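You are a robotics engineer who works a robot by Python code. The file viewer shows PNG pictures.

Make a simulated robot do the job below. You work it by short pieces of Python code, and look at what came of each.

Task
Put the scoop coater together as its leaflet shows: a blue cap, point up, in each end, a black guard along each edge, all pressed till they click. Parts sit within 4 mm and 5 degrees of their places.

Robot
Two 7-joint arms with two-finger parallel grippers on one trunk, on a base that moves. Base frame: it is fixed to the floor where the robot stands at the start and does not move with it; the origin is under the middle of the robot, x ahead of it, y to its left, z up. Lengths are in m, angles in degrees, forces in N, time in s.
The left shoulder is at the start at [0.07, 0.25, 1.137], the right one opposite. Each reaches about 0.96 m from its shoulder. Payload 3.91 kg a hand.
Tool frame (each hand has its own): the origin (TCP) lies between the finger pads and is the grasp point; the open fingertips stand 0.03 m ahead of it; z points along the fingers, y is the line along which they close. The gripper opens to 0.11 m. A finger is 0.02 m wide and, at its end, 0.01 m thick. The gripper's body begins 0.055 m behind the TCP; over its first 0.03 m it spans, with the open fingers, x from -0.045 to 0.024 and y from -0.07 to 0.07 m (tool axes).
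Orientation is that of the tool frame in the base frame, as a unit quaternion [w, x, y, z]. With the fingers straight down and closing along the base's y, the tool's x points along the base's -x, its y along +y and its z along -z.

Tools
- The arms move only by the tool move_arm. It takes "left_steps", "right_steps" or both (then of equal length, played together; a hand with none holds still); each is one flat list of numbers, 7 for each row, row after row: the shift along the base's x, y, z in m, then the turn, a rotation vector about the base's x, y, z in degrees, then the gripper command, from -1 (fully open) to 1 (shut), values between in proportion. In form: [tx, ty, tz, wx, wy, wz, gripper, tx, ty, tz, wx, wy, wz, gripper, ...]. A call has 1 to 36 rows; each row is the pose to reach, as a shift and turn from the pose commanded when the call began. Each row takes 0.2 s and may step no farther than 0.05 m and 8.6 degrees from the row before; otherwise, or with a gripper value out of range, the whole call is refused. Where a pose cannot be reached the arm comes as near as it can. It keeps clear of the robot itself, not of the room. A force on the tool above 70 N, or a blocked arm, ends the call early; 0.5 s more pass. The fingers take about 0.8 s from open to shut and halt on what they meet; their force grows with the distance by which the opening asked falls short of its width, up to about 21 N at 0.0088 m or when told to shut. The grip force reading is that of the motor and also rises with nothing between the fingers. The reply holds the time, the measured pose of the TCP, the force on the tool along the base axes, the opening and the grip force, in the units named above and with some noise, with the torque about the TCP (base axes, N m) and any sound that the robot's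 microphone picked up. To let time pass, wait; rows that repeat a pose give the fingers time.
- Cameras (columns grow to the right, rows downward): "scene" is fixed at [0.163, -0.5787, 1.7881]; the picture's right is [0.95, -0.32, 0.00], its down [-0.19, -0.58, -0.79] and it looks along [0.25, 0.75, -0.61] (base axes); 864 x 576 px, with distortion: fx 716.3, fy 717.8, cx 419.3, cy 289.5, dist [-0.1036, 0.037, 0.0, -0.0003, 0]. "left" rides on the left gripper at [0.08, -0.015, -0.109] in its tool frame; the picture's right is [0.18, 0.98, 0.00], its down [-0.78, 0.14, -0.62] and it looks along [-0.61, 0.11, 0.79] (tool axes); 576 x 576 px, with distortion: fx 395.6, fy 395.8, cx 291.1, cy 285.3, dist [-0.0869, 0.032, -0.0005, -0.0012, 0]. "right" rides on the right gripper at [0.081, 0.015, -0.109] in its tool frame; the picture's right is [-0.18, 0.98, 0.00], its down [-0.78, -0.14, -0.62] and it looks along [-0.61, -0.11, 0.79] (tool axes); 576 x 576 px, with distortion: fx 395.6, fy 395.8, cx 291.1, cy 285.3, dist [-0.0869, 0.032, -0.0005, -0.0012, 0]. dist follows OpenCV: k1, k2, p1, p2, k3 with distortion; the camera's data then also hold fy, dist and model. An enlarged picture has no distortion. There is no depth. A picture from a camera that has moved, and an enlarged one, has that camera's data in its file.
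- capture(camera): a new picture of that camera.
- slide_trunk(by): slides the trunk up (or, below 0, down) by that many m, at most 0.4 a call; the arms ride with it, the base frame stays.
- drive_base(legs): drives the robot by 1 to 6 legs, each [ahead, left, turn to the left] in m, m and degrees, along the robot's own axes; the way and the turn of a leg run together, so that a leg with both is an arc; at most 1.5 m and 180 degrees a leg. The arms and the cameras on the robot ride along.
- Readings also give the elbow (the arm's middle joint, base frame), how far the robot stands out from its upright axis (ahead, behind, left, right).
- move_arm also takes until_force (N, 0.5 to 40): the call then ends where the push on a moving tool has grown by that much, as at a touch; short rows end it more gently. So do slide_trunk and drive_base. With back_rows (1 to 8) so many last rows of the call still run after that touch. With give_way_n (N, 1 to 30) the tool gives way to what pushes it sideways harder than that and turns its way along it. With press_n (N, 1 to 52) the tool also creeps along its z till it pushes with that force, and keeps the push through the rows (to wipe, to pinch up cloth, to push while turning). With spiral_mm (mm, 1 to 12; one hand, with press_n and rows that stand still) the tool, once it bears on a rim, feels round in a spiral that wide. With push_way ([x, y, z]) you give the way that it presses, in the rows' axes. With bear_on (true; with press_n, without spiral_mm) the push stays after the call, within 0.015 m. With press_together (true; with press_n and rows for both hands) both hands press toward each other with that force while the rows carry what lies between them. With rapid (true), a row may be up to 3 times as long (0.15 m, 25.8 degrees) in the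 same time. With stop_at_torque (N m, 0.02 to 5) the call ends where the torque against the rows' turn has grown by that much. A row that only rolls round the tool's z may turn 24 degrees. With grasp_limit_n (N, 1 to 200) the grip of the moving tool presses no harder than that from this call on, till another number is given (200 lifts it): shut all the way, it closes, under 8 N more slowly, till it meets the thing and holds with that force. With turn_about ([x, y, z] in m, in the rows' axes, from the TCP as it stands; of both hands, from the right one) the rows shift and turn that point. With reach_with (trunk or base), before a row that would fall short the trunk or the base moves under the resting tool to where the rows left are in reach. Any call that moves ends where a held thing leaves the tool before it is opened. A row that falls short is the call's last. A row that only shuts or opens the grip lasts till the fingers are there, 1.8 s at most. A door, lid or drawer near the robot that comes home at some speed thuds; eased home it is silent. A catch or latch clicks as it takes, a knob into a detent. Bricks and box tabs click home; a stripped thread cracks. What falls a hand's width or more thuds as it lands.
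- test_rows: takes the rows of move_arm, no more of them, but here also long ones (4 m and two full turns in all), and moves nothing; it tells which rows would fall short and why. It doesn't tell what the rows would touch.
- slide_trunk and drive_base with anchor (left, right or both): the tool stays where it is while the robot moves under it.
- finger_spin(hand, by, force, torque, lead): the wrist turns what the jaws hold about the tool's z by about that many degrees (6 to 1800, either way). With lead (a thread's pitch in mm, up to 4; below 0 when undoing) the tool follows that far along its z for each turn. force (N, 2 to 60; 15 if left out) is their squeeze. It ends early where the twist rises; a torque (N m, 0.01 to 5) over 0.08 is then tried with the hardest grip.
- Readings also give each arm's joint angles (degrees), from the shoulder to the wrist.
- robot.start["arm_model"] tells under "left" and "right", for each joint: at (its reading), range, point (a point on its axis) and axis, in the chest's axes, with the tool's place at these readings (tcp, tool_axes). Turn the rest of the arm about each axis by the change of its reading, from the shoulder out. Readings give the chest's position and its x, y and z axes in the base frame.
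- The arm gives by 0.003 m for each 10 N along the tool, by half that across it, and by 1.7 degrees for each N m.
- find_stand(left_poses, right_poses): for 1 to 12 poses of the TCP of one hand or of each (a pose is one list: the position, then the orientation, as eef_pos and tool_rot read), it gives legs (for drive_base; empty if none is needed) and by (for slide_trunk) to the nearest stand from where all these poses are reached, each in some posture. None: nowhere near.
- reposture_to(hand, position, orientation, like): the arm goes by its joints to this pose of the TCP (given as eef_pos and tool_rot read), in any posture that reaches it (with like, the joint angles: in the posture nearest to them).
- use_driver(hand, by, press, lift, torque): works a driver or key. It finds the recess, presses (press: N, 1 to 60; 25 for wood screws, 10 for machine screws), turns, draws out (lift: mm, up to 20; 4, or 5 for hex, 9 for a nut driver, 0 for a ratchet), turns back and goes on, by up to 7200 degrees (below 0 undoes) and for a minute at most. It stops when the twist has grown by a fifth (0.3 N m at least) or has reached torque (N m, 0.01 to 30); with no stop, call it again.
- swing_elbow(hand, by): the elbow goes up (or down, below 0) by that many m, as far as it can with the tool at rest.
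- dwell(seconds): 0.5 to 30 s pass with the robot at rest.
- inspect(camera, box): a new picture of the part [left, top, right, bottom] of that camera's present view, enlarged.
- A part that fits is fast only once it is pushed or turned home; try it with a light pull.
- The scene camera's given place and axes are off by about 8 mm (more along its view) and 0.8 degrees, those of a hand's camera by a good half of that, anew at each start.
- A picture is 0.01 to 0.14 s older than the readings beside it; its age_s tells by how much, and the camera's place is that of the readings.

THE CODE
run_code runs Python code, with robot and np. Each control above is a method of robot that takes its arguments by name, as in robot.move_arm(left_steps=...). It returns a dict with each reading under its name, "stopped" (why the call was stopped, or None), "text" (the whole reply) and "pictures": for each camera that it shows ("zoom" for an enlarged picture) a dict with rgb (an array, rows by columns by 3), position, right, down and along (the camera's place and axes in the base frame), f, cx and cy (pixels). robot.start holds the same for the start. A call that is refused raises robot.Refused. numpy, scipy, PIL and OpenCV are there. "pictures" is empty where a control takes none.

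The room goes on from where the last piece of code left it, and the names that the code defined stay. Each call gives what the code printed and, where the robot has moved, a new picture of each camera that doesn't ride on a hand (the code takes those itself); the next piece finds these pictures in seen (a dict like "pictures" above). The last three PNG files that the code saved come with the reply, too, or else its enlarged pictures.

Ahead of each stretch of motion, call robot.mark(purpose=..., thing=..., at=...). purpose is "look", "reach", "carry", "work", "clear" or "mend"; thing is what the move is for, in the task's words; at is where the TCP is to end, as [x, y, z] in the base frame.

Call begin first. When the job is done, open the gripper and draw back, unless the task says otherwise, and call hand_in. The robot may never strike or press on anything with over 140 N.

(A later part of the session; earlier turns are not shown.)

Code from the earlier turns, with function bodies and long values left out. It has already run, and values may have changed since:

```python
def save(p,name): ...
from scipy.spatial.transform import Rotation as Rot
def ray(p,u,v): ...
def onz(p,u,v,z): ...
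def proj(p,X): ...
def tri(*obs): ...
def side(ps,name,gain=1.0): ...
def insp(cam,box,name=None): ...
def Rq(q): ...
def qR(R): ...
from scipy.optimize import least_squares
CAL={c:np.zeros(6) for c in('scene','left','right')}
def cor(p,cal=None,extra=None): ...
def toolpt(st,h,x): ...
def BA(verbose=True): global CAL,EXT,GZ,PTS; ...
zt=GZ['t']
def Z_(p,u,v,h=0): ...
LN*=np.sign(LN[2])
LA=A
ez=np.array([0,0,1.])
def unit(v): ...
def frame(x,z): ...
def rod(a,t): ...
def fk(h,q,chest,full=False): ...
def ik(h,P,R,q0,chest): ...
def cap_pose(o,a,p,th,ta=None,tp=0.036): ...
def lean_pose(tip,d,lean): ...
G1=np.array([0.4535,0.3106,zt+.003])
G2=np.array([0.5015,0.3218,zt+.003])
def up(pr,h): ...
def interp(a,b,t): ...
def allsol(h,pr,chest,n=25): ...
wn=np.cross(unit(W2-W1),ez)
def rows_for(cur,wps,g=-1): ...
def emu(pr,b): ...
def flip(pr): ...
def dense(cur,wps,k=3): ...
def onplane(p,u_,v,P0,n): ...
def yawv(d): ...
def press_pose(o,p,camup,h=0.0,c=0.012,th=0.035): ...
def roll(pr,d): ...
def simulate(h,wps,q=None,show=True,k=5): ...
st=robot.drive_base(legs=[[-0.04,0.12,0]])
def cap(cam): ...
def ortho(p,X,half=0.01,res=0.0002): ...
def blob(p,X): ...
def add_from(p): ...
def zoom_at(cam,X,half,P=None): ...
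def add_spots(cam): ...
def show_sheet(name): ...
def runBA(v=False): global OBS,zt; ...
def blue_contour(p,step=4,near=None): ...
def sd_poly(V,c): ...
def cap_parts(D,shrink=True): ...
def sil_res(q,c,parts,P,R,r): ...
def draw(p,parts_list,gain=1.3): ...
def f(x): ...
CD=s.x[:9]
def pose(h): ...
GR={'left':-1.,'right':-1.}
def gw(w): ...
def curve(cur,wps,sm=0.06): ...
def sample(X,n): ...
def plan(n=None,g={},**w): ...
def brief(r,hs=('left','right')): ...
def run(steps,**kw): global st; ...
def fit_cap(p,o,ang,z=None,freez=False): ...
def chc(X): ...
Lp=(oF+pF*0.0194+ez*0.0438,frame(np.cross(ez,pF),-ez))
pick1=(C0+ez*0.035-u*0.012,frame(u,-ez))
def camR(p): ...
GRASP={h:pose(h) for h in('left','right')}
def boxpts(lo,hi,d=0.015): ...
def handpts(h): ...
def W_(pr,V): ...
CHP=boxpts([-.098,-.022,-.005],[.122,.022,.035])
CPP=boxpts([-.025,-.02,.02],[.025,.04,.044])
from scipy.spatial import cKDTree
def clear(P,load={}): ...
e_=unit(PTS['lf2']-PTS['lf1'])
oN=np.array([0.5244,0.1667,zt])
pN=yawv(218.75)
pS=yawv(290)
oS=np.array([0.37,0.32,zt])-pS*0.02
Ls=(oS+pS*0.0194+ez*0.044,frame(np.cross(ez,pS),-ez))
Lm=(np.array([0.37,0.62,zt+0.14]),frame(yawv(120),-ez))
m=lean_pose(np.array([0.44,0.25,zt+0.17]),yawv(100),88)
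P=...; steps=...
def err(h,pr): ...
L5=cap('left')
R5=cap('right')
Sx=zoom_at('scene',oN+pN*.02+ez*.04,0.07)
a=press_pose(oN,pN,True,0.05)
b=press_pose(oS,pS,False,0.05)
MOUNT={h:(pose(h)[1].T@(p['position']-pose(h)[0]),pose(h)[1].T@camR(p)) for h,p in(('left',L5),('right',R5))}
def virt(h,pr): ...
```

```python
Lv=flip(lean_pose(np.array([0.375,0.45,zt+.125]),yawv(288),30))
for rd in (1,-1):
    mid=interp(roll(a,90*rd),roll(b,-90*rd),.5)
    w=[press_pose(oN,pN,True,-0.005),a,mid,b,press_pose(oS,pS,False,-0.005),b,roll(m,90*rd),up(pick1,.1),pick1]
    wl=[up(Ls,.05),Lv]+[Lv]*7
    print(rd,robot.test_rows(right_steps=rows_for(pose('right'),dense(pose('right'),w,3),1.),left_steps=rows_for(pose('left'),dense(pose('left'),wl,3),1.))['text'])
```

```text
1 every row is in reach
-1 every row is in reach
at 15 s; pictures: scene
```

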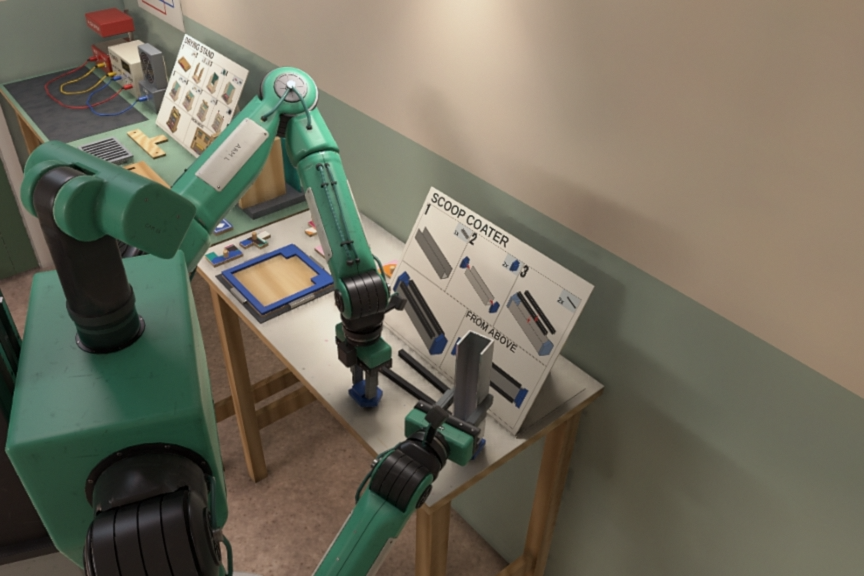

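```python
def rel(h,d,rv=(0,0,0),n=1,g=None):
    g=GR[h] if g is None else g
    return {h+'_steps':[float(x) for i in range(1,n+1) for x in list(np.array(d)*i/n)+list(np.array(rv)*i/n)+[g]]}
robot.mark(purpose='carry',thing='far blue cap',at=[float(x) for x in Ls[0]])
run(rel('left',[0,0,-0.0098],[0,-0.4,0],2),until_force=3)
print(err('left',Ls))
if abs(pose('left')[0][2]-Ls[0][2])<0.002:
    robot.mark(purpose='clear',thing='far blue cap',at=[float(x) for x in Lv[0]])
    run(rel('left',[0,0,0],g=gw(0.05)))
    Lc4=zoom_at('left',oS+pS*.025+ez*.01,0.042); print(fit_cap(Lc4,oS,290),fit_cap(Lc4,oS,290,freez=True))
    add_spots('left')
    steps,P=plan(left=[up(Ls,.05),Lv],g=dict(left=gw(0.09))); t=robot.test_rows(**steps)['text']; print(t)
    if t.startswith('every'):
        run(steps); L6=cap('left'); Lz=zoom_at('left',oN+pN*.02+ez*.03,0.05); side([L6,Lz],'a.png')
```

```text
t 16.6 stopped stopped in row 2 (left hand): the force on the tool changed by as much as was asked; the commanded pose now lies on the row's line, as far along as the tool got {"left joints allow a turn about the tool's z of": [90.0, -250.0], 'stopped in row 2 (left hand)': "the force on the tool changed by as much as was asked; the commanded pose now lies on the row's line, as far along as the tool got"}
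  left [0.3689, 0.3213, 0.8614] [0.003, 0.985, 0.174, -0.004] F [0.5, -1.1, 0.5] T [0.01, -0.03, -0.02] gap 0.0315 20.7 q [-59.6, 142.1, 38.2, 132.2, 88.0, -50.8, -76.0] elb [0.3189, 0.6069, 1.2876]
  chest [-0.0372, 0.1214, 1.1357]
(array([-0.9,  0.7, -0.4]), array([-0.42,  0.39,  0.04]))
t 17.2 stopped None {"left joints allow a turn about the tool's z of": [90.0, -250.0]}
  left [0.3686, 0.3215, 0.8614] [0.003, 0.985, 0.174, -0.004] F [-0.2, 0.5, -0.9] T [-0.04, -0.01, -0.03] gap 0.0496 0.0 q [-59.6, 142.0, 38.2, 132.2, 88.0, -50.8, -76.1] elb [0.3156, 0.6066, 1.2868]
  chest [-0.0372, 0.1215, 1.1357]
(array([0.3615, 0.3401, 0.8178]), np.float64(289.898894779547), np.float64(0.4155694747375157)) (array([0.3615, 0.3401, 0.8178]), np.float64(289.9033444457462), np.float64(0.41961918404268295))
left s_c [-0.6 -0.3]; every row is in reach
t 20.8 stopped None {"left joints allow a turn about the tool's z of": [130.0, -200.0]}
  left [0.3714, 0.4645, 0.969] [0.206, 0.568, 0.782, -0.153] F [0.0, -0.1, -0.4] T [-0.02, 0.01, -0.01] gap 0.0895 0.1 q [-28.1, 87.0, 29.4, 130.5, 105.8, -68.1, -35.9] elb [0.0399, 0.7687, 1.1194]
  chest [-0.0379, 0.1222, 1.1368]
at 21 s; pictures: scene, a.png
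```

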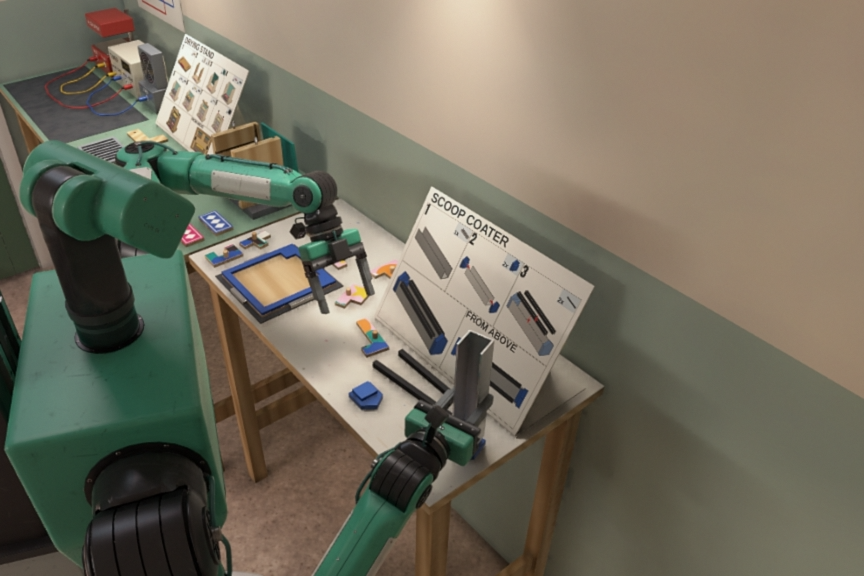

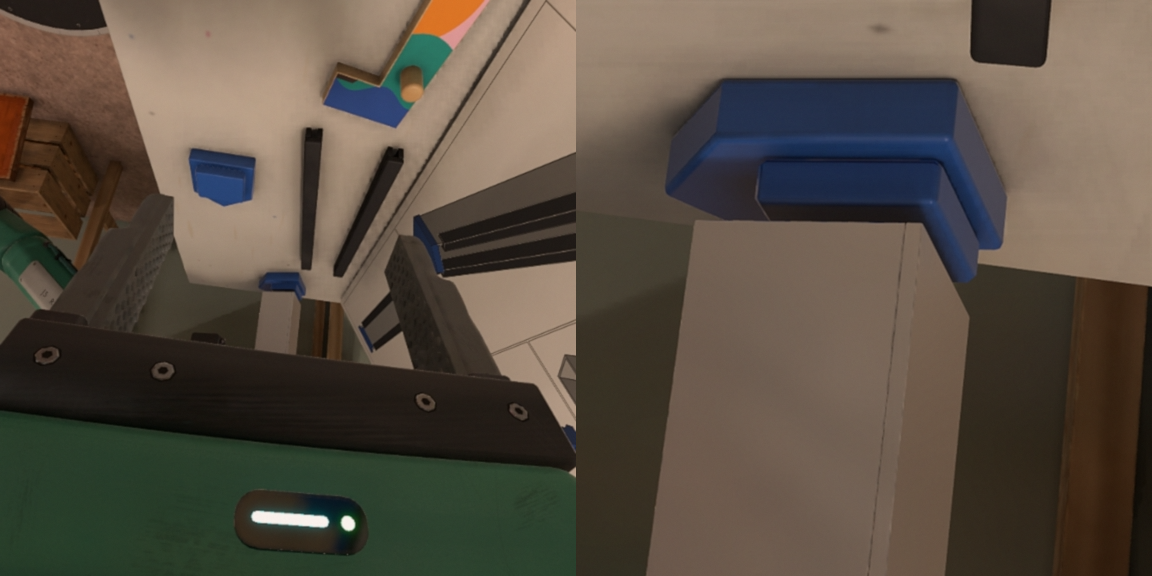

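```python
Sb=insp('scene',[460,420,508,452]); St=insp('scene',[448,326,502,362]); side([Sb],'a.png',1.3); side([St],'b.png',1.3)
Sc3=zoom_at('scene',oS+pS*.025+ez*.01,0.06); print(fit_cap(Sc3,oS,290))
Lz2=zoom_at('left',oS+pS*.025+ez*.01,0.045); print(fit_cap(Lz2,oS,290)); print(fit_cap(Lz,oN,218.8))
print(err('right',press_pose(oN,pN,True)))
```

```text
(array([0.3624, 0.3403, 0.8178]), np.float64(289.34428422440686), np.float64(0.5766365377034623))
(array([0.3624, 0.3381, 0.8178]), np.float64(289.6066136923231), np.float64(0.41197302098378896))
(array([0.5245, 0.1639, 0.8178]), np.float64(218.53305551124984), np.float64(2.026623747519976))
(array([-1.8, -1.3, 15.5]), array([ 0.13,  0.13, -0.27]))
at 21 s; pictures: a.png, b.png
```

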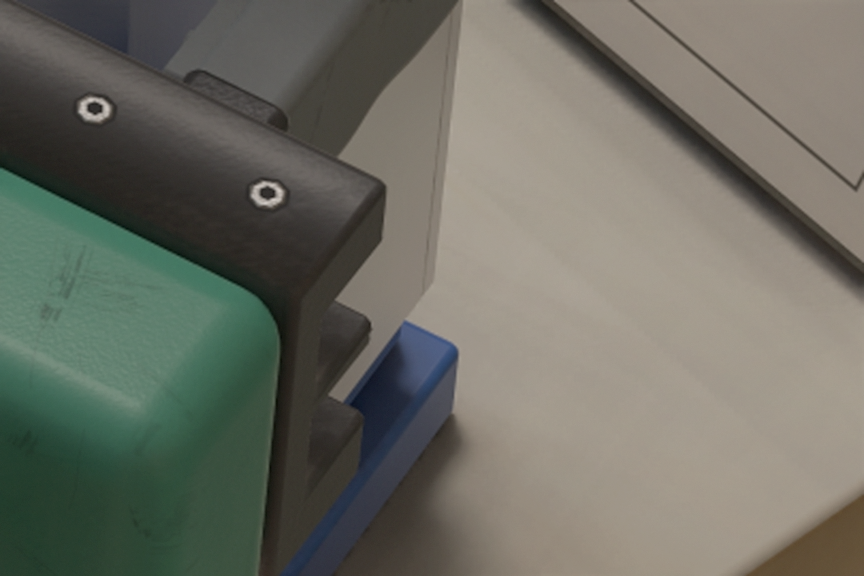

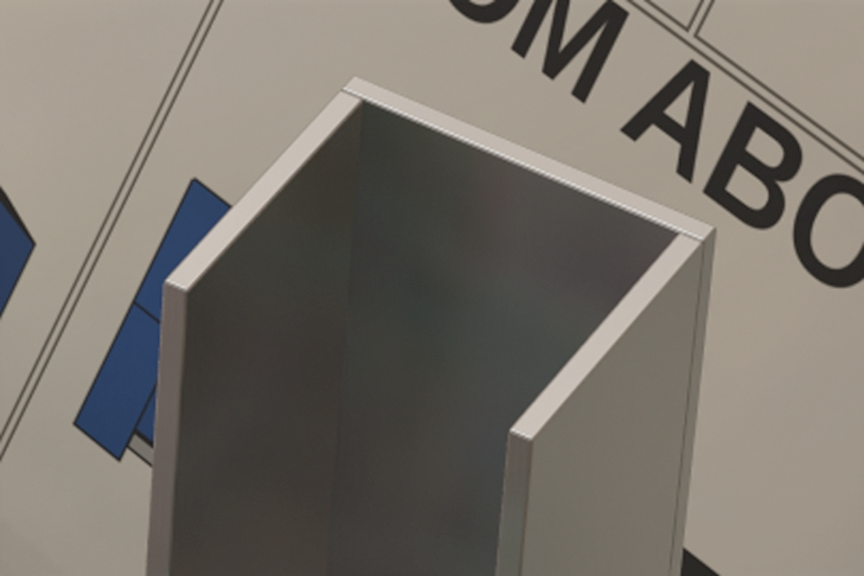

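```python
HW=0.0218
def chan_parts(L=0.22):
    prof=[(0,HW),(0.04,HW),(0.04,HW-.0028),(.003,HW-.0028),(.003,-HW+.0028),(0.04,-HW+.0028),(0.04,-HW),(0,-HW)]
    return [np.array([(x,y,z) for z in(0,L) for x,y in prof])]
def pt_res(q,P,R,X,uv):
    X=list(X)
    if None in X:
        i=X.index(None); A=X.copy(); B=X.copy(); A[i]=0; B[i]=0.03
        A=P+R@np.array(A,float); B=P+R@np.array(B,float); o,d=ray(q,*uv); n=unit(np.cross(B-A,d)); return [(A-o)@n]
    Wp=P+R@np.array(X); return list((proj(q,Wp)[0]-uv)*((Wp-q['position'])@q['along'])/q['f'])
def fit_chan(capP,capR,sils,pts,h0,prior=(.01,.01,.01,.02,.02,.02)):
    def f(x):
        Q=lambda p: cor(p,extra=x[6:12]) if p['cam']!='scene' else cor(p)
        P=capP+capR@(x[:3]+[0,0,CD[1]]); R=capR@Rot.from_rotvec(x[3:6]).as_matrix()
        r=[(x[:6]-[0,0,h0,0,0,0])/np.array(prior),x[6:12]/np.array([.001]*3+[.004]*3)]
        for p,c,P_,R_ in sils: r.append(sil_res(Q(p),c,cap_parts(CD),P_,R_,CD[8])/0.0002)
        for p,X,uv in pts: r.append(np.array(pt_res(Q(p),P,R,X,uv))/0.0002)
        return np.concatenate(r)
    x0=np.zeros(12); x0[2]=h0
    s=least_squares(f,x0,loss='soft_l1',x_scale=1e-3); s=least_squares(f,s.x,loss='cauchy',x_scale=1e-3)
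    sd=np.sqrt(np.diag(np.linalg.inv(s.jac.T@s.jac))); k=12+sum(len(c) for _,c,_,_ in sils)
    print('p,w,h mm',np.round(s.x[:3]*1000,2),'rot',np.round(np.degrees(s.x[3:6]),2),'sd',np.round(sd[:3]*1000,2),np.round(np.degrees(sd[3:6]),2),'cam',s.x[6:]); print('sil',np.median(np.abs(s.fun[12:k])),'pts',np.round(s.fun[k:]*.2,2))
    return s.x
def with_extra(p,ex):
    q=cor(p,extra=ex); q['cam']='none'; return q
CAL['none']=np.zeros(6)
cN=(np.array([0.5246,0.167,zt]),rod(ez,np.radians(218.8))); cS=(np.array([0.3624,0.3403,zt]),rod(ez,np.radians(289.5)))
c1=blue_contour(Lz); c1=c1[(c1[:,1]<205)|(c1[:,0]>392)]
x=fit_chan(*cN,[(Lz,c1,*cN),(Lz2,blue_contour(Lz2,16),*cS)],[(Lz,(.04,-HW,0),(117,221)),(Lz,(0,-HW,0),(344,223)),(Lz,(0,HW,0),(394,317)),(Lz,(.04,-HW,None),(71,575)),(Lz,(0,HW,None),(371,575)),
 (Sb,(0,HW,0),(433,285)),(Sb,(None,HW,0),(344,403)),(Sb,(0,HW,None),(462,0)),(St,(0,-HW,.22),(355,77)),(St,(0,HW,.22),(717,229)),(St,(.04,-HW,.22),(164,282)),(St,(.04,HW,.22),(532,440))],0.0155)
ch=(cN[0]+cN[1]@(x[:3]+[0,0,CD[1]]),cN[1]@Rot.from_rotvec(x[3:6]).as_matrix())
ml=[(cap_parts(CD,False),*cN),(chan_parts(),*ch)]
side([draw(with_extra(Lz,x[6:]),ml),draw(Sb,ml)],'a.png')
print('kin',cN[1].T@(pose('right')[0]+pose('right')[1]@np.array([-.098,0,.035])-cN[0])*1000)
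```

```text
p,w,h mm [ 4.45  0.94 13.86] rot [ 0.04 -0.19 -0.2 ] sd [0.26 0.27 0.17] [0.08 0.09 0.28] cam [ 0.0041  0.0043 -0.0063  0.0103 -0.005  -0.0014]
sil 0.6887218958578953 pts [ 0.36 -0.02 -0.02 -0.07 -0.37 -0.04 -0.15 -0.63  0.29 -0.54 -0.08 -0.28  0.06 -0.08 -0.13 -0.28  0.18  0.1  -0.03  0.03]
kin [ 2.5981 -0.16   27.4745]
at 21 s; pictures: a.png
```

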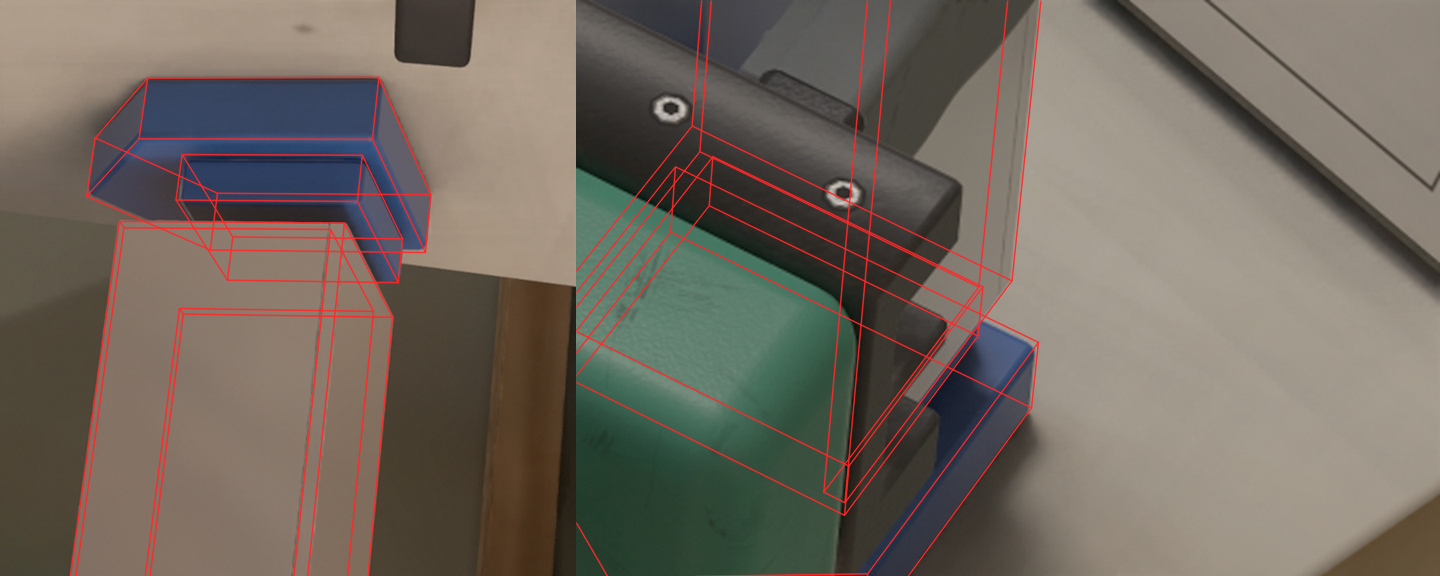

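```python
def fit_chan(capP,capR,sils,pts,h0,prior=(.01,.01,.01,.02,.02,.02),rot0=(0,0,0)):
    def f(x):
        Q=lambda p: cor(p,extra=x[6:12]) if p['cam']!='scene' else cor(p)
        P=capP+capR@(x[:3]+[0,0,CD[1]]); R=capR@Rot.from_rotvec(x[3:6]).as_matrix()
        r=[(x[:6]-[0,0,h0,*rot0])/np.array(prior),x[6:13]/np.array([.0008]*3+[.004]*3+[.0003])]
        for p,c,P_,R_ in sils:
            e=sil_res(Q(p),c,cap_parts(CD),P_,R_,CD[8]+x[12])/0.0002
            r.append(np.sign(e)*np.sqrt(np.log1p(e*e))*np.sqrt(12/len(c)))
        for p,X,uv in pts: r.append(np.array(pt_res(Q(p),P,R,X,uv))/0.0002)
        return np.concatenate(r)
    x0=np.zeros(13); x0[2]=h0
    s=least_squares(f,x0,loss='soft_l1',x_scale=1e-3)
    sd=np.sqrt(np.diag(np.linalg.inv(s.jac.T@s.jac))); k=13+sum(len(c) for _,c,_,_ in sils)
    print('p,w,h mm',np.round(s.x[:3]*1000,2),'rot',np.round(np.degrees(s.x[3:6]),2),'sd',np.round(sd[:3]*1000,2),np.round(np.degrees(sd[3:6]),2),'cam',s.x[6:]); print('sil',np.median(np.abs(s.fun[13:k])),'pts',np.round(s.fun[k:]*.2,2))
    return s.x[:12]
x=fit_chan(*cN,[(Lz,c1,*cN),(Lz2,blue_contour(Lz2,16),*cS)],[(Lz,(.04,-HW,0),(117,221)),(Lz,(0,-HW,0),(344,223)),(Lz,(0,HW,0),(394,317)),(Lz,(.04,-HW,None),(71,575)),(Lz,(0,HW,None),(371,575)),
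 (Sb,(0,HW,0),(433,285)),(Sb,(None,HW,0),(344,403)),(Sb,(0,HW,None),(462,0)),(St,(0,-HW,.22),(355,77)),(St,(0,HW,.22),(717,229)),(St,(.04,-HW,.22),(164,282)),(St,(.04,HW,.22),(532,440))],0.0155)
d=cN[1]@(np.array([-0.0004,0,0.0103])-x[:3]); print(d)
if abs(x[0]-0.0044)<0.001 and abs(x[2]-0.014)<0.001:
    robot.mark(purpose='carry',thing='channel onto the near blue cap',at=[float(v) for v in pose('right')[0]+d])
    P0=pose('right')[0]; run(rel('right',d,n=2)); print(pose('right')[0]-P0)
    Lz=zoom_at('left',oN+pN*.02+ez*.03,0.05); Sb=insp('scene',[460,420,508,452]); St=insp('scene',[448,326,502,362]); side([Lz],'a.png',1.3); side([Sb],'b.png',1.3); side([St],'c.png',1.3)
```

```text
p,w,h mm [ 5.01  0.92 13.68] rot [ 0.05 -0.35 -0.13] sd [0.19 0.15 0.18] [0.05 0.07 0.2 ] cam [ 0.0005 -0.0007 -0.0009  0.0002  0.0011  0.0014 -0.0002]
sil 0.18483455962511144 pts [ 0.02  0.16  0.13 -0.03 -0.27 -0.25  0.08 -0.17  0.02 -0.09 -0.02 -0.1  -0.    0.02 -0.17 -0.22  0.17  0.13 -0.02  0.03]
[ 0.0036  0.0041 -0.0034]
t 21.6 stopped None {"right joints allow a turn about the tool's z of": [20.0, -160.0]}
  right [0.5001, 0.1481, 0.9401] [-0.233, 0.669, 0.231, 0.667] F [0.6, 0.5, -2.2] T [-0.01, 0.04, 0.05] gap 0.0437 21.4 q [3.8, -0.5, -27.1, 122.5, -161.0, 37.3, -13.8] elb [0.0745, -0.1187, 0.7387]
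  chest [-0.038, 0.1224, 1.1365]
[ 0.0048  0.0046 -0.0032]
at 22 s; pictures: scene, a.png, b.png, c.png
```

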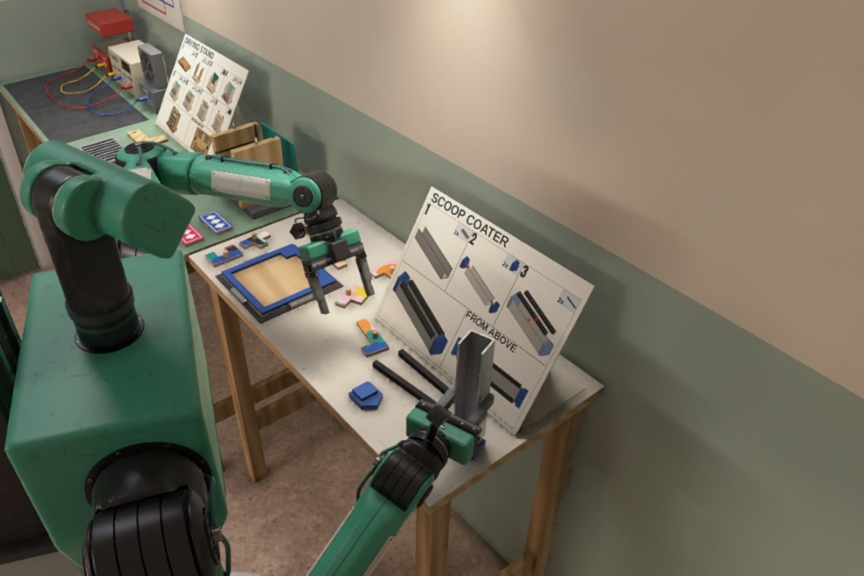

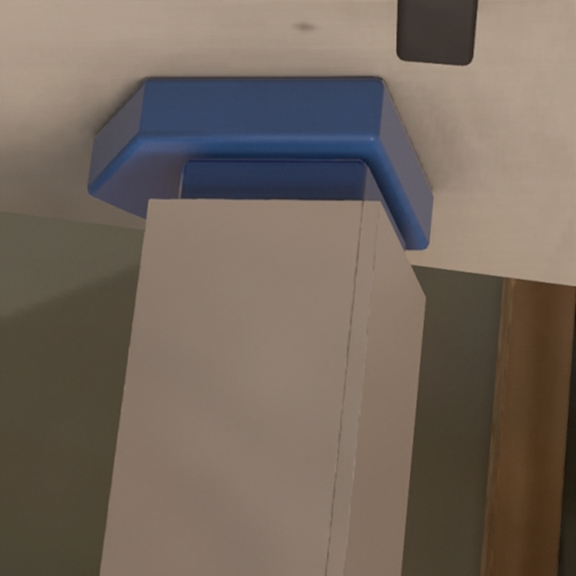

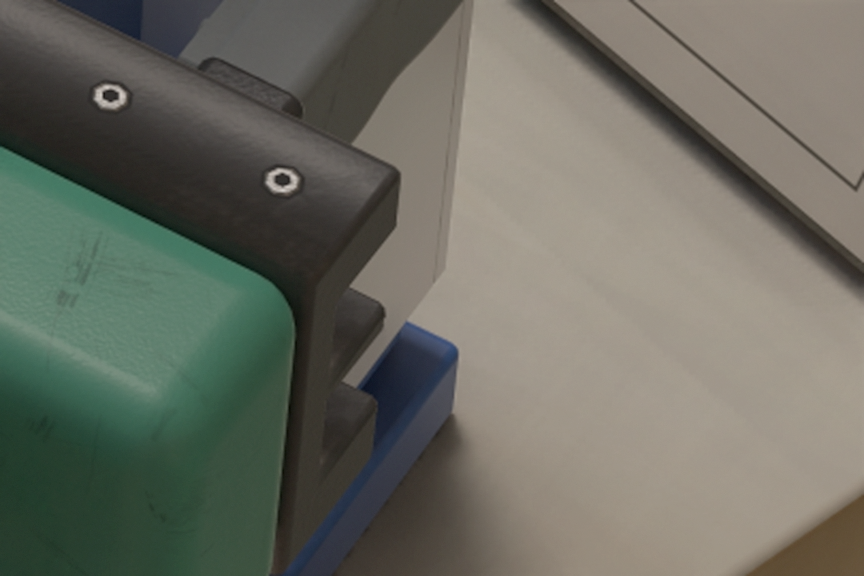

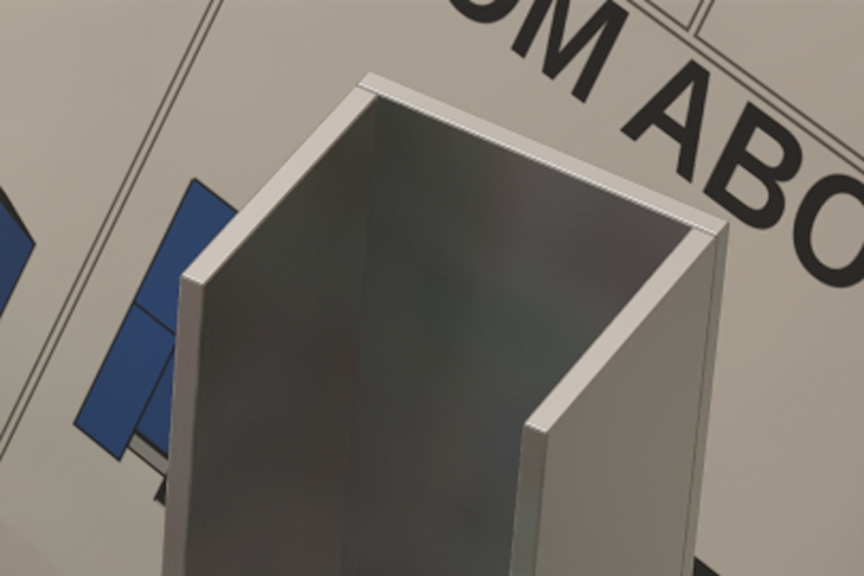

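```python
c1=blue_contour(Lz); c1=c1[(c1[:,1]<192)|(c1[:,0]>412)|(c1[:,0]<140)]
x=fit_chan(*cN,[(Lz,c1,*cN)],[(Lz,(.04,-HW,0),(149,199)),(Lz,(0,-HW,0),(378,201)),(Lz,(0,HW,0),(426,296)),(Lz,(.04,-HW,None),(100,575)),(Lz,(0,HW,None),(402,575)),
 (Sb,(0,HW,0),(445,270)),(Sb,(None,HW,0),(358,388)),(Sb,(0,HW,None),(473,0)),(St,(0,-HW,.22),(369,72)),(St,(0,HW,.22),(729,223)),(St,(.04,-HW,.22),(181,275)),(St,(.04,HW,.22),(547,433))],0.0103)
```

```text
p,w,h mm [-0.67 -0.25 10.03] rot [ 0.02 -0.29 -0.08] sd [0.19 0.15 0.18] [0.06 0.07 0.21] cam [ 0.0003 -0.0001 -0.0002  0.0021  0.0014 -0.0005 -0.0003]
sil 0.2038265153630363 pts [-0.21  0.06  0.23 -0.15 -0.12  0.02  0.04 -0.01  0.04 -0.02 -0.12 -0.1   0.05  0.01 -0.08 -0.23  0.09  0.24 -0.06  0.02]
at 22 s; pictures: none, as the robot has not moved
```

```python
d=cN[1]@np.array([0.0003,0.0002,-0.0115]); P0=pose('right')[0]
robot.mark(purpose='work',thing='near blue cap into the end of the channel',at=[float(v) for v in P0+d])
run(rel('right',d,n=3),until_force=6); print(pose('right')[0]-P0)
Lz=zoom_at('left',oN+pN*.02+ez*.03,0.05); Sb=insp('scene',[460,420,508,452]); side([Lz,Sb],'a.png',1.3)
```

```text
t 22.7 stopped stopped in row 3 (right hand): the force on the tool changed by as much as was asked; the commanded pose now lies on the row's line, as far along as the tool got {"right joints allow a turn about the tool's z of": [20.0, -160.0], 'stopped in row 3 (right hand)': "the force on the tool changed by as much as was asked; the commanded pose now lies on the row's line, as far along as the tool got"}
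  right [0.4986, 0.1479, 0.936] [-0.233, 0.669, 0.231, 0.667] F [0.3, -0.5, -0.9] T [-0.02, 0.07, 0.01] gap 0.0437 21.2 q [2.9, -1.7, -26.2, 122.2, -159.6, 37.3, -16.5] elb [0.0694, -0.1101, 0.7394]
  chest [-0.0381, 0.1224, 1.1368]
[-0.0015 -0.0002 -0.0041]
at 23 s; pictures: scene, a.png
```

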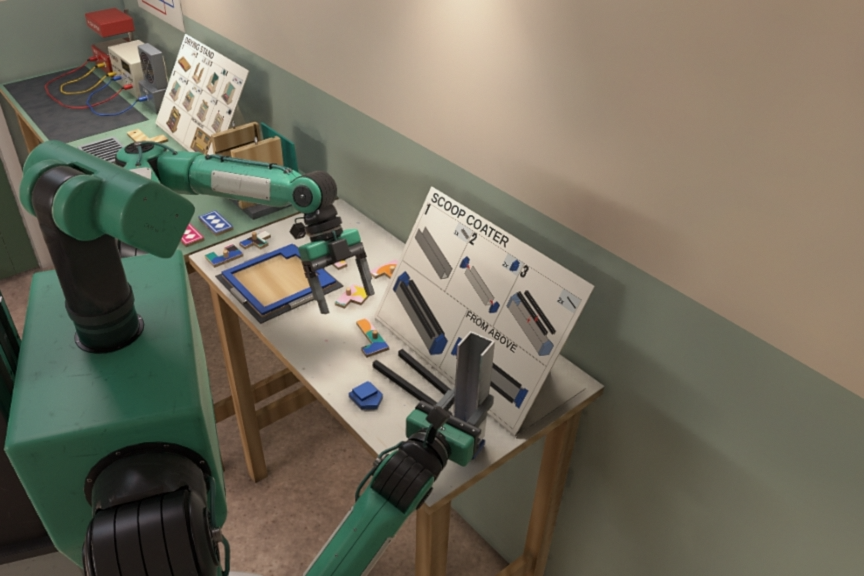

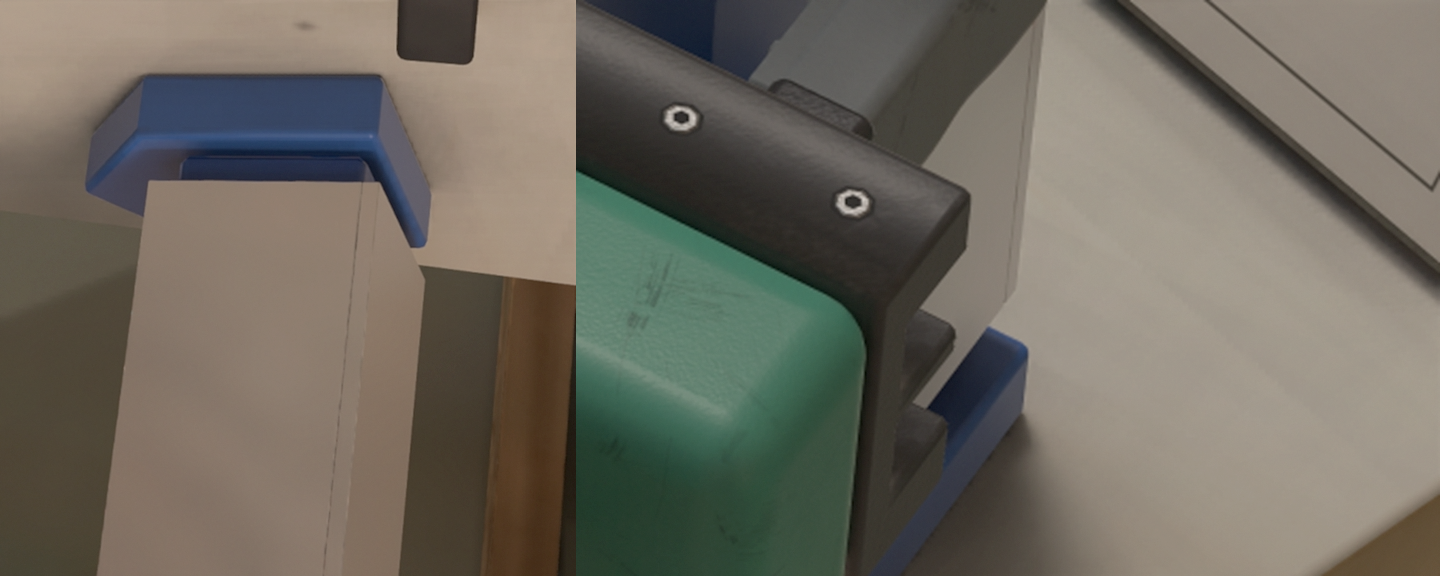

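```python
P0=pose('right')[0]
robot.mark(purpose='work',thing='near blue cap into the end of the channel',at=[float(v) for v in P0-ez*0.006])
run(rel('right',[0,0,-0.012],n=5),until_force=30); print(pose('right')[0]-P0); print(st['text'][-500:])
Lz=zoom_at('left',oN+pN*.02+ez*.03,0.05); Sb=insp('scene',[460,420,508,452]); side([Lz,Sb],'a.png',1.3)
```

```text
t 24.1 stopped None {"right joints allow a turn about the tool's z of": [10.0, -160.0], 'heard': 'snap'}
  right [0.4982, 0.1482, 0.9285] [-0.234, 0.666, 0.233, 0.669] F [1.4, -0.7, 10.4] T [-0.09, 0.04, 0.0] gap 0.0437 21.1 q [0.2, -5.7, -23.2, 121.4, -154.7, 37.5, -25.8] elb [0.053, -0.083, 0.7408]
  chest [-0.0389, 0.1214, 1.1361]
[-0.0004  0.0003 -0.0075]
 [-0.09, 0.04, 0.0]
right_finger_gap: 0.0437
right_finger_force: 21.1
right_joint angles: [0.2, -5.7, -23.2, 121.4, -154.7, 37.5, -25.8]
right_elbow: [0.053, -0.083, 0.7408]
right joints allow a turn about the tool's z of: [10.0, -160.0]
trunk travel left (down, up): [-0.572, 0.368]
robot x, y, heading: [-0.0426, 0.1179, -0.2]
stands out: [0.582, 0.29, 0.727, 0.313]
chest position: [-0.0389, 0.1214, 1.1361]
chest axes: [[1.0, 0.0, -0.0012], [0.0, 1.0, -0.0017], [0.0012, 0.0017, 1.0]]
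heard: snap
at 24 s; pictures: scene, a.png
```

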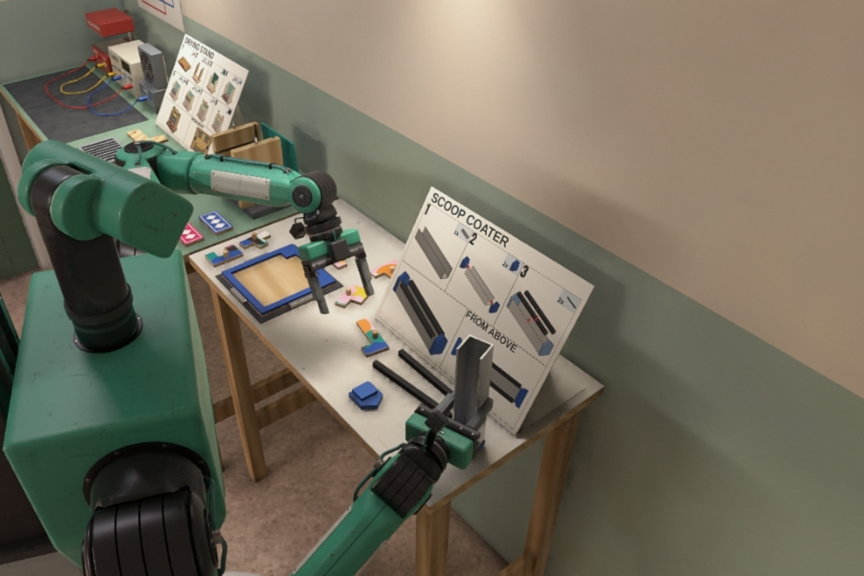

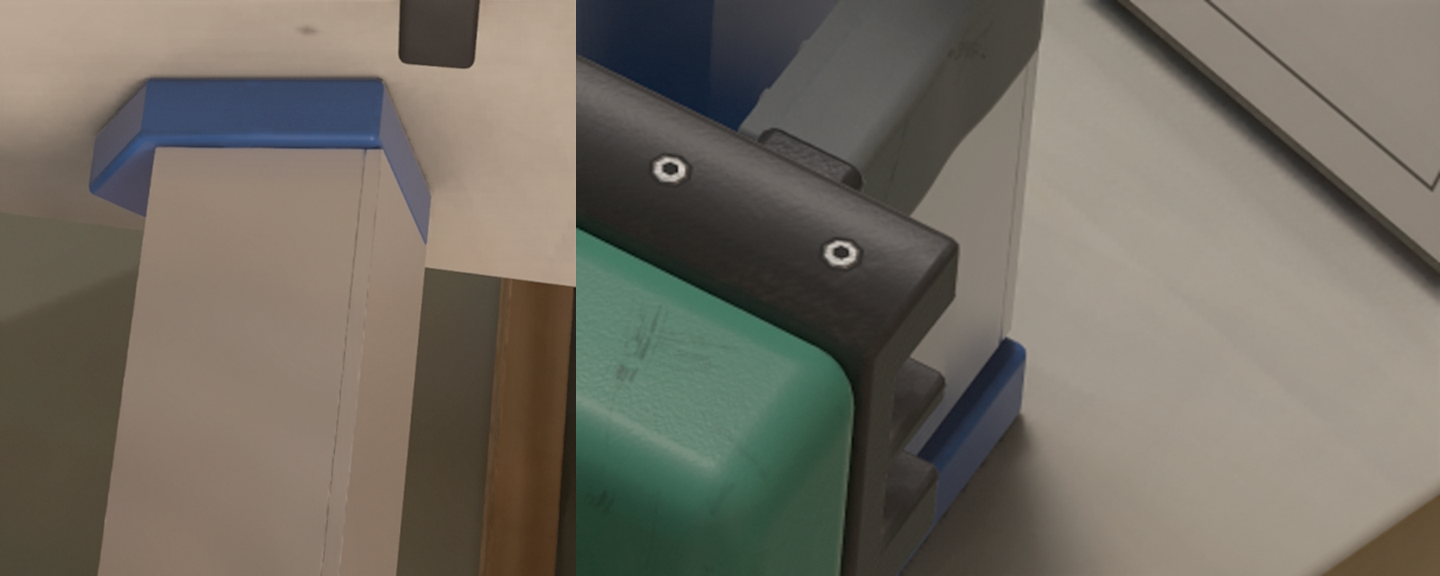

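```python
robot.mark(purpose='carry',thing='channel with its first blue cap',at=[float(v) for v in pose('right')[0]+ez*0.016])
run(rel('right',[0,0,0.02],n=2))
Lz=zoom_at('left',oN+pN*.02+ez*.03,0.05); Sb=insp('scene',[460,420,508,452]); side([Lz,Sb],'a.png',1.3)
oS=cS[0].copy(); pS=cS[1][:,0].copy()
a=press_pose(oN,pN,True,0.055); b=press_pose(oS,pS,False,0.045); b2=press_pose(oS,pS,False,0.016)
CHP=np.concatenate([boxpts([-.098,-.022,-.005],[.122,.022,.035]),boxpts([-.11,-.025,-.024],[-.098,.025,.035])])
for rd in(1,-1):
    mid=interp(roll(a,90*rd),roll(b,-90*rd),.5)
    steps,P=plan(right=[a,mid,b,b2]); print(rd,len(P['right']),robot.test_rows(**steps)['text'])
    if rd==1: clear(P,dict(right=CHP))
```

```text
t 24.8 stopped None {"right joints allow a turn about the tool's z of": [0.0, -160.0]}
  right [0.4991, 0.1483, 0.9438] [-0.233, 0.669, 0.232, 0.667] F [0.9, 0.5, -2.9] T [-0.02, 0.02, 0.01] gap 0.0437 20.9 q [1.1, -7.3, -22.8, 122.9, -156.3, 40.9, -24.7] elb [0.0568, -0.0738, 0.7421]
  chest [-0.0383, 0.1224, 1.1369]
1 30 every row is in reach
0 r z24 leaf54 wall286 apart 269
1 r z43 leaf67 wall286 apart 268
2 r z51 leaf78 wall282 apart 264
3 r z51 leaf87 wall275 apart 256
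4 r z52 leaf97 wall269 apart 238
5 r z55 leaf108 wall262 apart 221
6 r z59 leaf120 wall257 apart 205
7 r z65 leaf126 wall251 apart 189
8 r z73 leaf121 wall247 apart 176
9 r z82 leaf112 wall243 apart 164
10 r z93 leaf103 wall240 apart 156
11 r z104 leaf95 wall238 apart 151
12 r z106 leaf88 wall237 apart 149
13 r z106 leaf81 wall237 apart 145
14 r z108 leaf76 wall239 apart 141
15 r z107 leaf72 wall238 apart 140
16 r z108 leaf70 wall238 apart 142
17 r z109 leaf70 wall241 apart 144
18 r z97 leaf72 wall245 apart 144
19 r z86 leaf73 wall252 apart 142
20 r z76 leaf74 wall260 apart 139
21 r z68 leaf77 wall270 apart 135
22 r z61 leaf82 wall282 apart 131
23 r z56 leaf89 wall295 apart 126
24 r z53 leaf97 wall309 apart 119
25 r z52 leaf108 wall319 apart 111
26 r z53 leaf120 wall320 apart 103
27 r z48 leaf128 wall321 apart 95
28 r z34 leaf125 wall322 apart 92
29 r z28 leaf123 wall322 apart 91
-1 30 every row is in reach
at 25 s; pictures: scene, a.png
```

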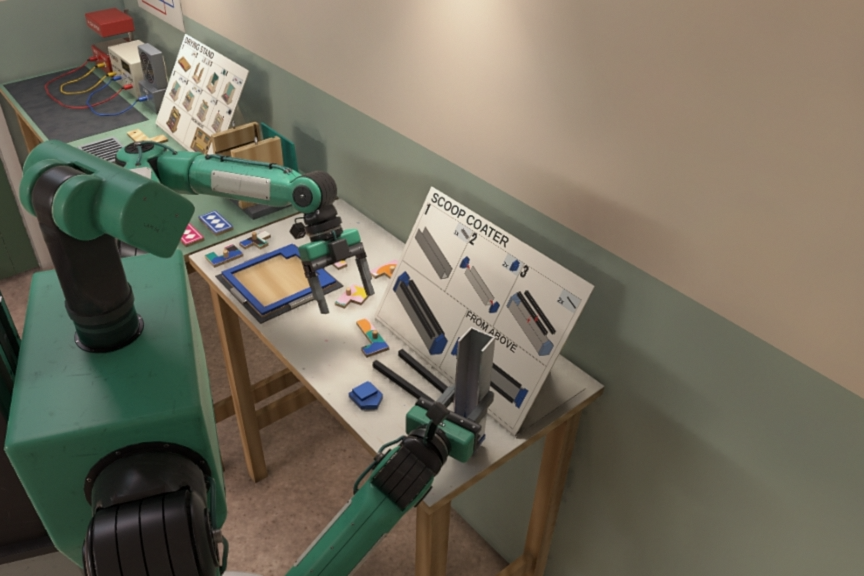

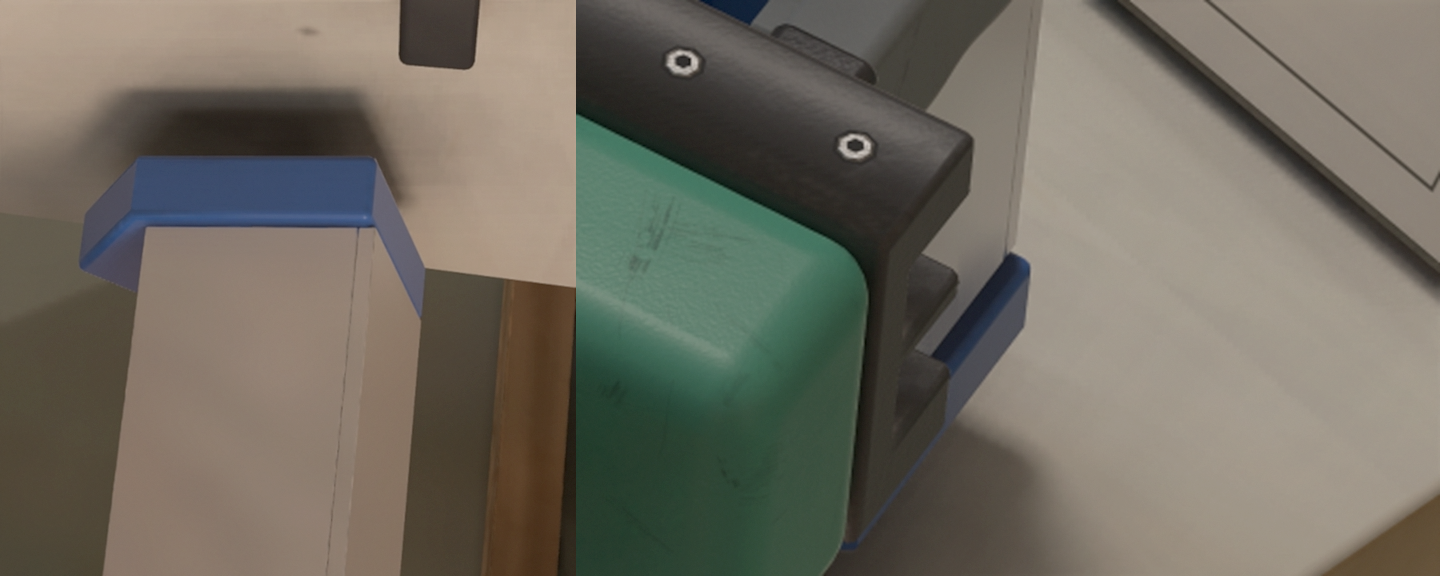

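```python
mid=interp(roll(a,90),roll(b,-90),.5); b2=(press_pose(oS,pS,False,0.017)[0]-pS*0.0015,b[1])
steps,P=plan(right=[a,mid,b,b2]); t=robot.test_rows(**steps)['text']; print(t)
if t.startswith('every'):
    robot.mark(purpose='carry',thing='channel onto the second blue cap',at=[float(v) for v in b2[0]])
    run(steps); print(err('right',press_pose(oS,pS,False)))
    L7=cap('left'); Lz=zoom_at('left',oS+pS*.02+ez*.03,0.045); side([L7,Lz],'a.png',1.3)
    Sb=zoom_at('scene',oS+pS*.02+ez*.025,0.035); side([Sb],'b.png',1.3)
    St=zoom_at('scene',oS+pS*.02+ez*.245,0.035); side([St],'c.png',1.3)
```

```text
every row is in reach
t 31.3 stopped None {"right joints allow a turn about the tool's z of": [30.0, -290.0]}
  right [0.3749, 0.3083, 0.9682] [-0.408, 0.577, -0.41, -0.576] F [-0.3, -0.8, -2.2] T [-0.04, -0.01, -0.01] gap 0.0437 20.9 q [21.1, -7.6, -34.1, 103.8, -94.5, 74.5, 126.7] elb [0.1897, -0.0658, 0.774]
  chest [-0.0378, 0.1226, 1.1365]
(array([ 0.8,  1. , 16.4]), array([-0.18,  0.03, -0.21]))
at 31 s; pictures: scene, a.png, b.png, c.png
```

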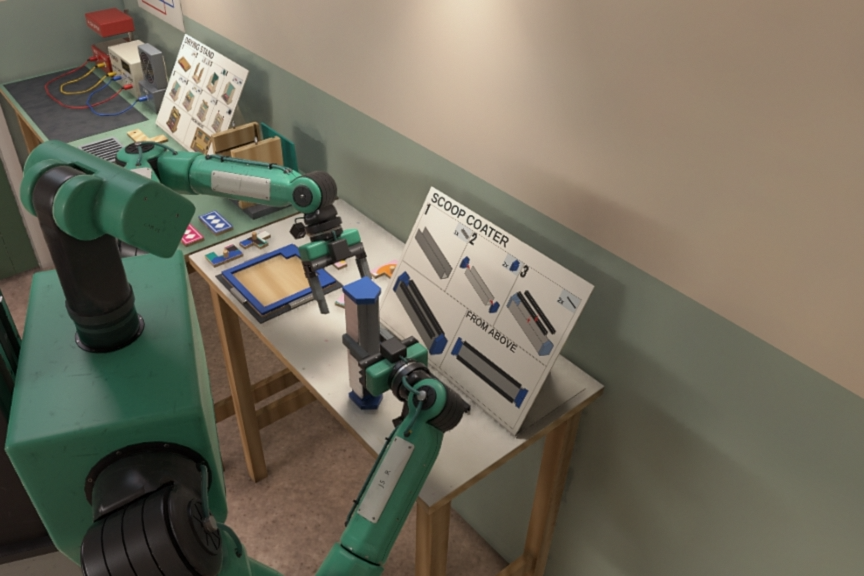

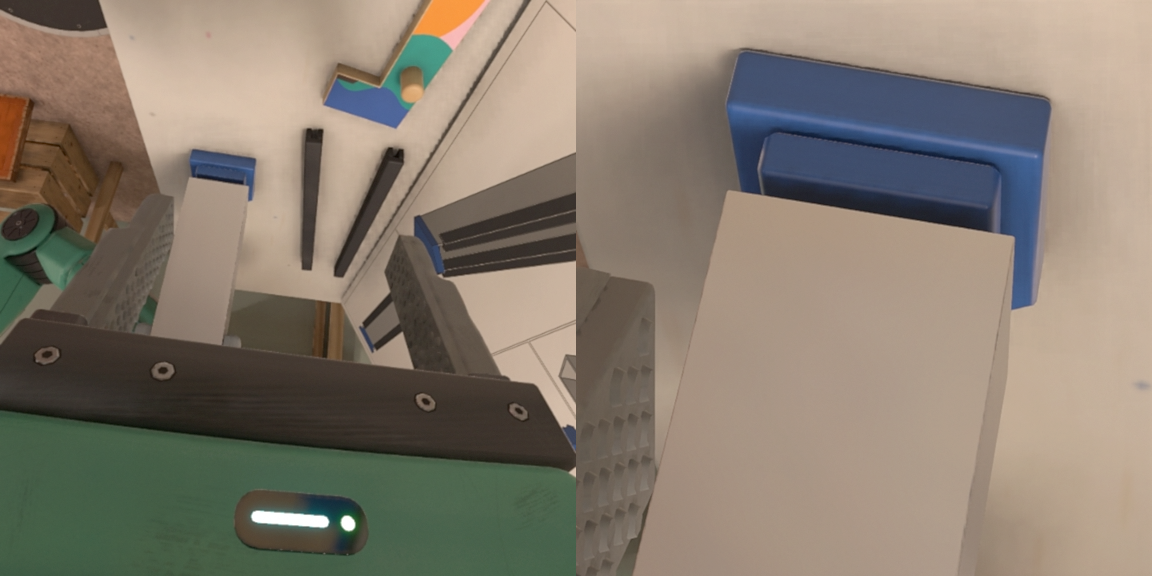

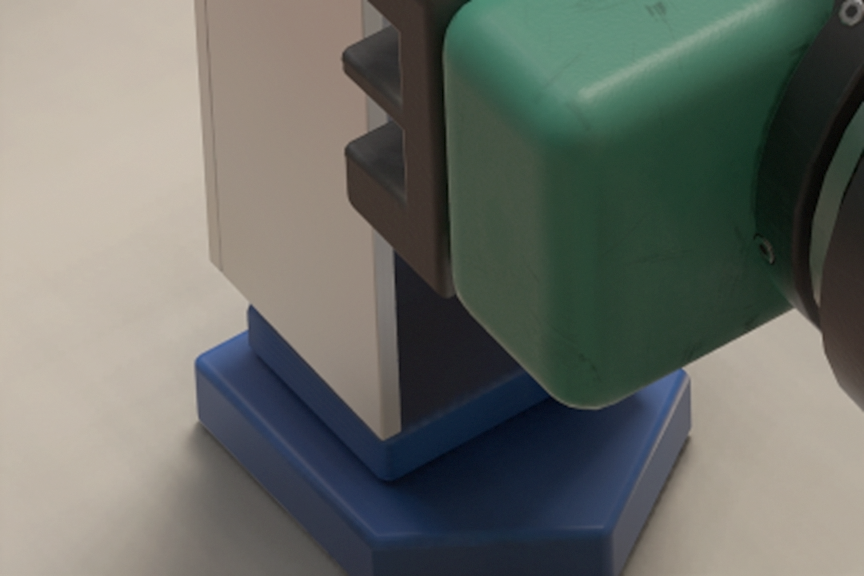

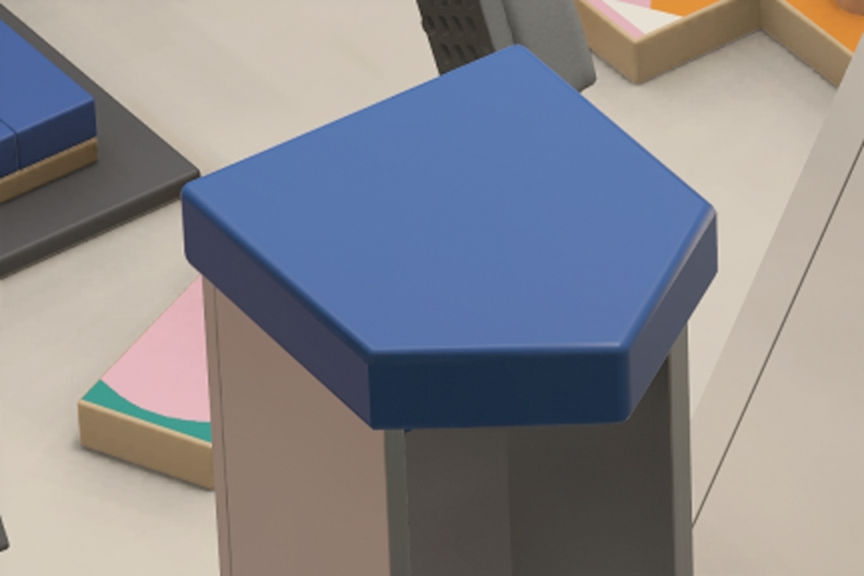

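```python
c1=blue_contour(Lz); c1=c1[(c1[:,1]<180)|(c1[:,0]>448)]
print(fit_cap(Sb,oS,289.5))
x=fit_chan(*cS,[(Lz,c1,*cS)],[(Lz,(0,-HW,0),(152,191)),(Lz,(0,HW,0),(438,237)),(Lz,(0,-HW,None),(58,575)),(Lz,(0,HW,None),(382,575)),(Lz,(.04,HW,None),(400,575)),
 (Sb,(0,-HW,0),(211,262)),(Sb,(.04,-HW,0),(383,441)),(Sb,(.04,-HW+.0028,0),(401,431)),(Sb,(0,-HW,None),(195,0)),(St,(0,-HW,None),(219,575)),(St,(.04,-HW,None),(391,575)),(St,(.04,HW,None),(694,575))],0.015)
ch=(cS[0]+cS[1]@(x[:3]+[0,0,CD[1]]),cS[1]@Rot.from_rotvec(x[3:6]).as_matrix())
ml=[(cap_parts(CD,False),*cS),(chan_parts(),*ch)]
side([draw(with_extra(Lz,x[6:]),ml),draw(Sb,ml)],'a.png')
```

```text
(array([0.3691, 0.3593, 0.8178]), np.float64(329.30470443100484), np.float64(42.23471441091657))
p,w,h mm [ 0.85  0.6  15.37] rot [-0.17  0.02 -0.53] sd [0.24 0.16 0.22] [0.26 0.41 0.24] cam [-0.0002 -0.0004 -0.0001  0.0027 -0.0009  0.0022 -0.0002]
sil 0.09197465194961867 pts [-0.14 -0.01 -0.   -0.1   0.05  0.   -0.22  0.02 -0.23  0.09  0.01  0.14  0.06 -0.02 -0.19 -0.    0.24]
at 31 s; pictures: a.png
```

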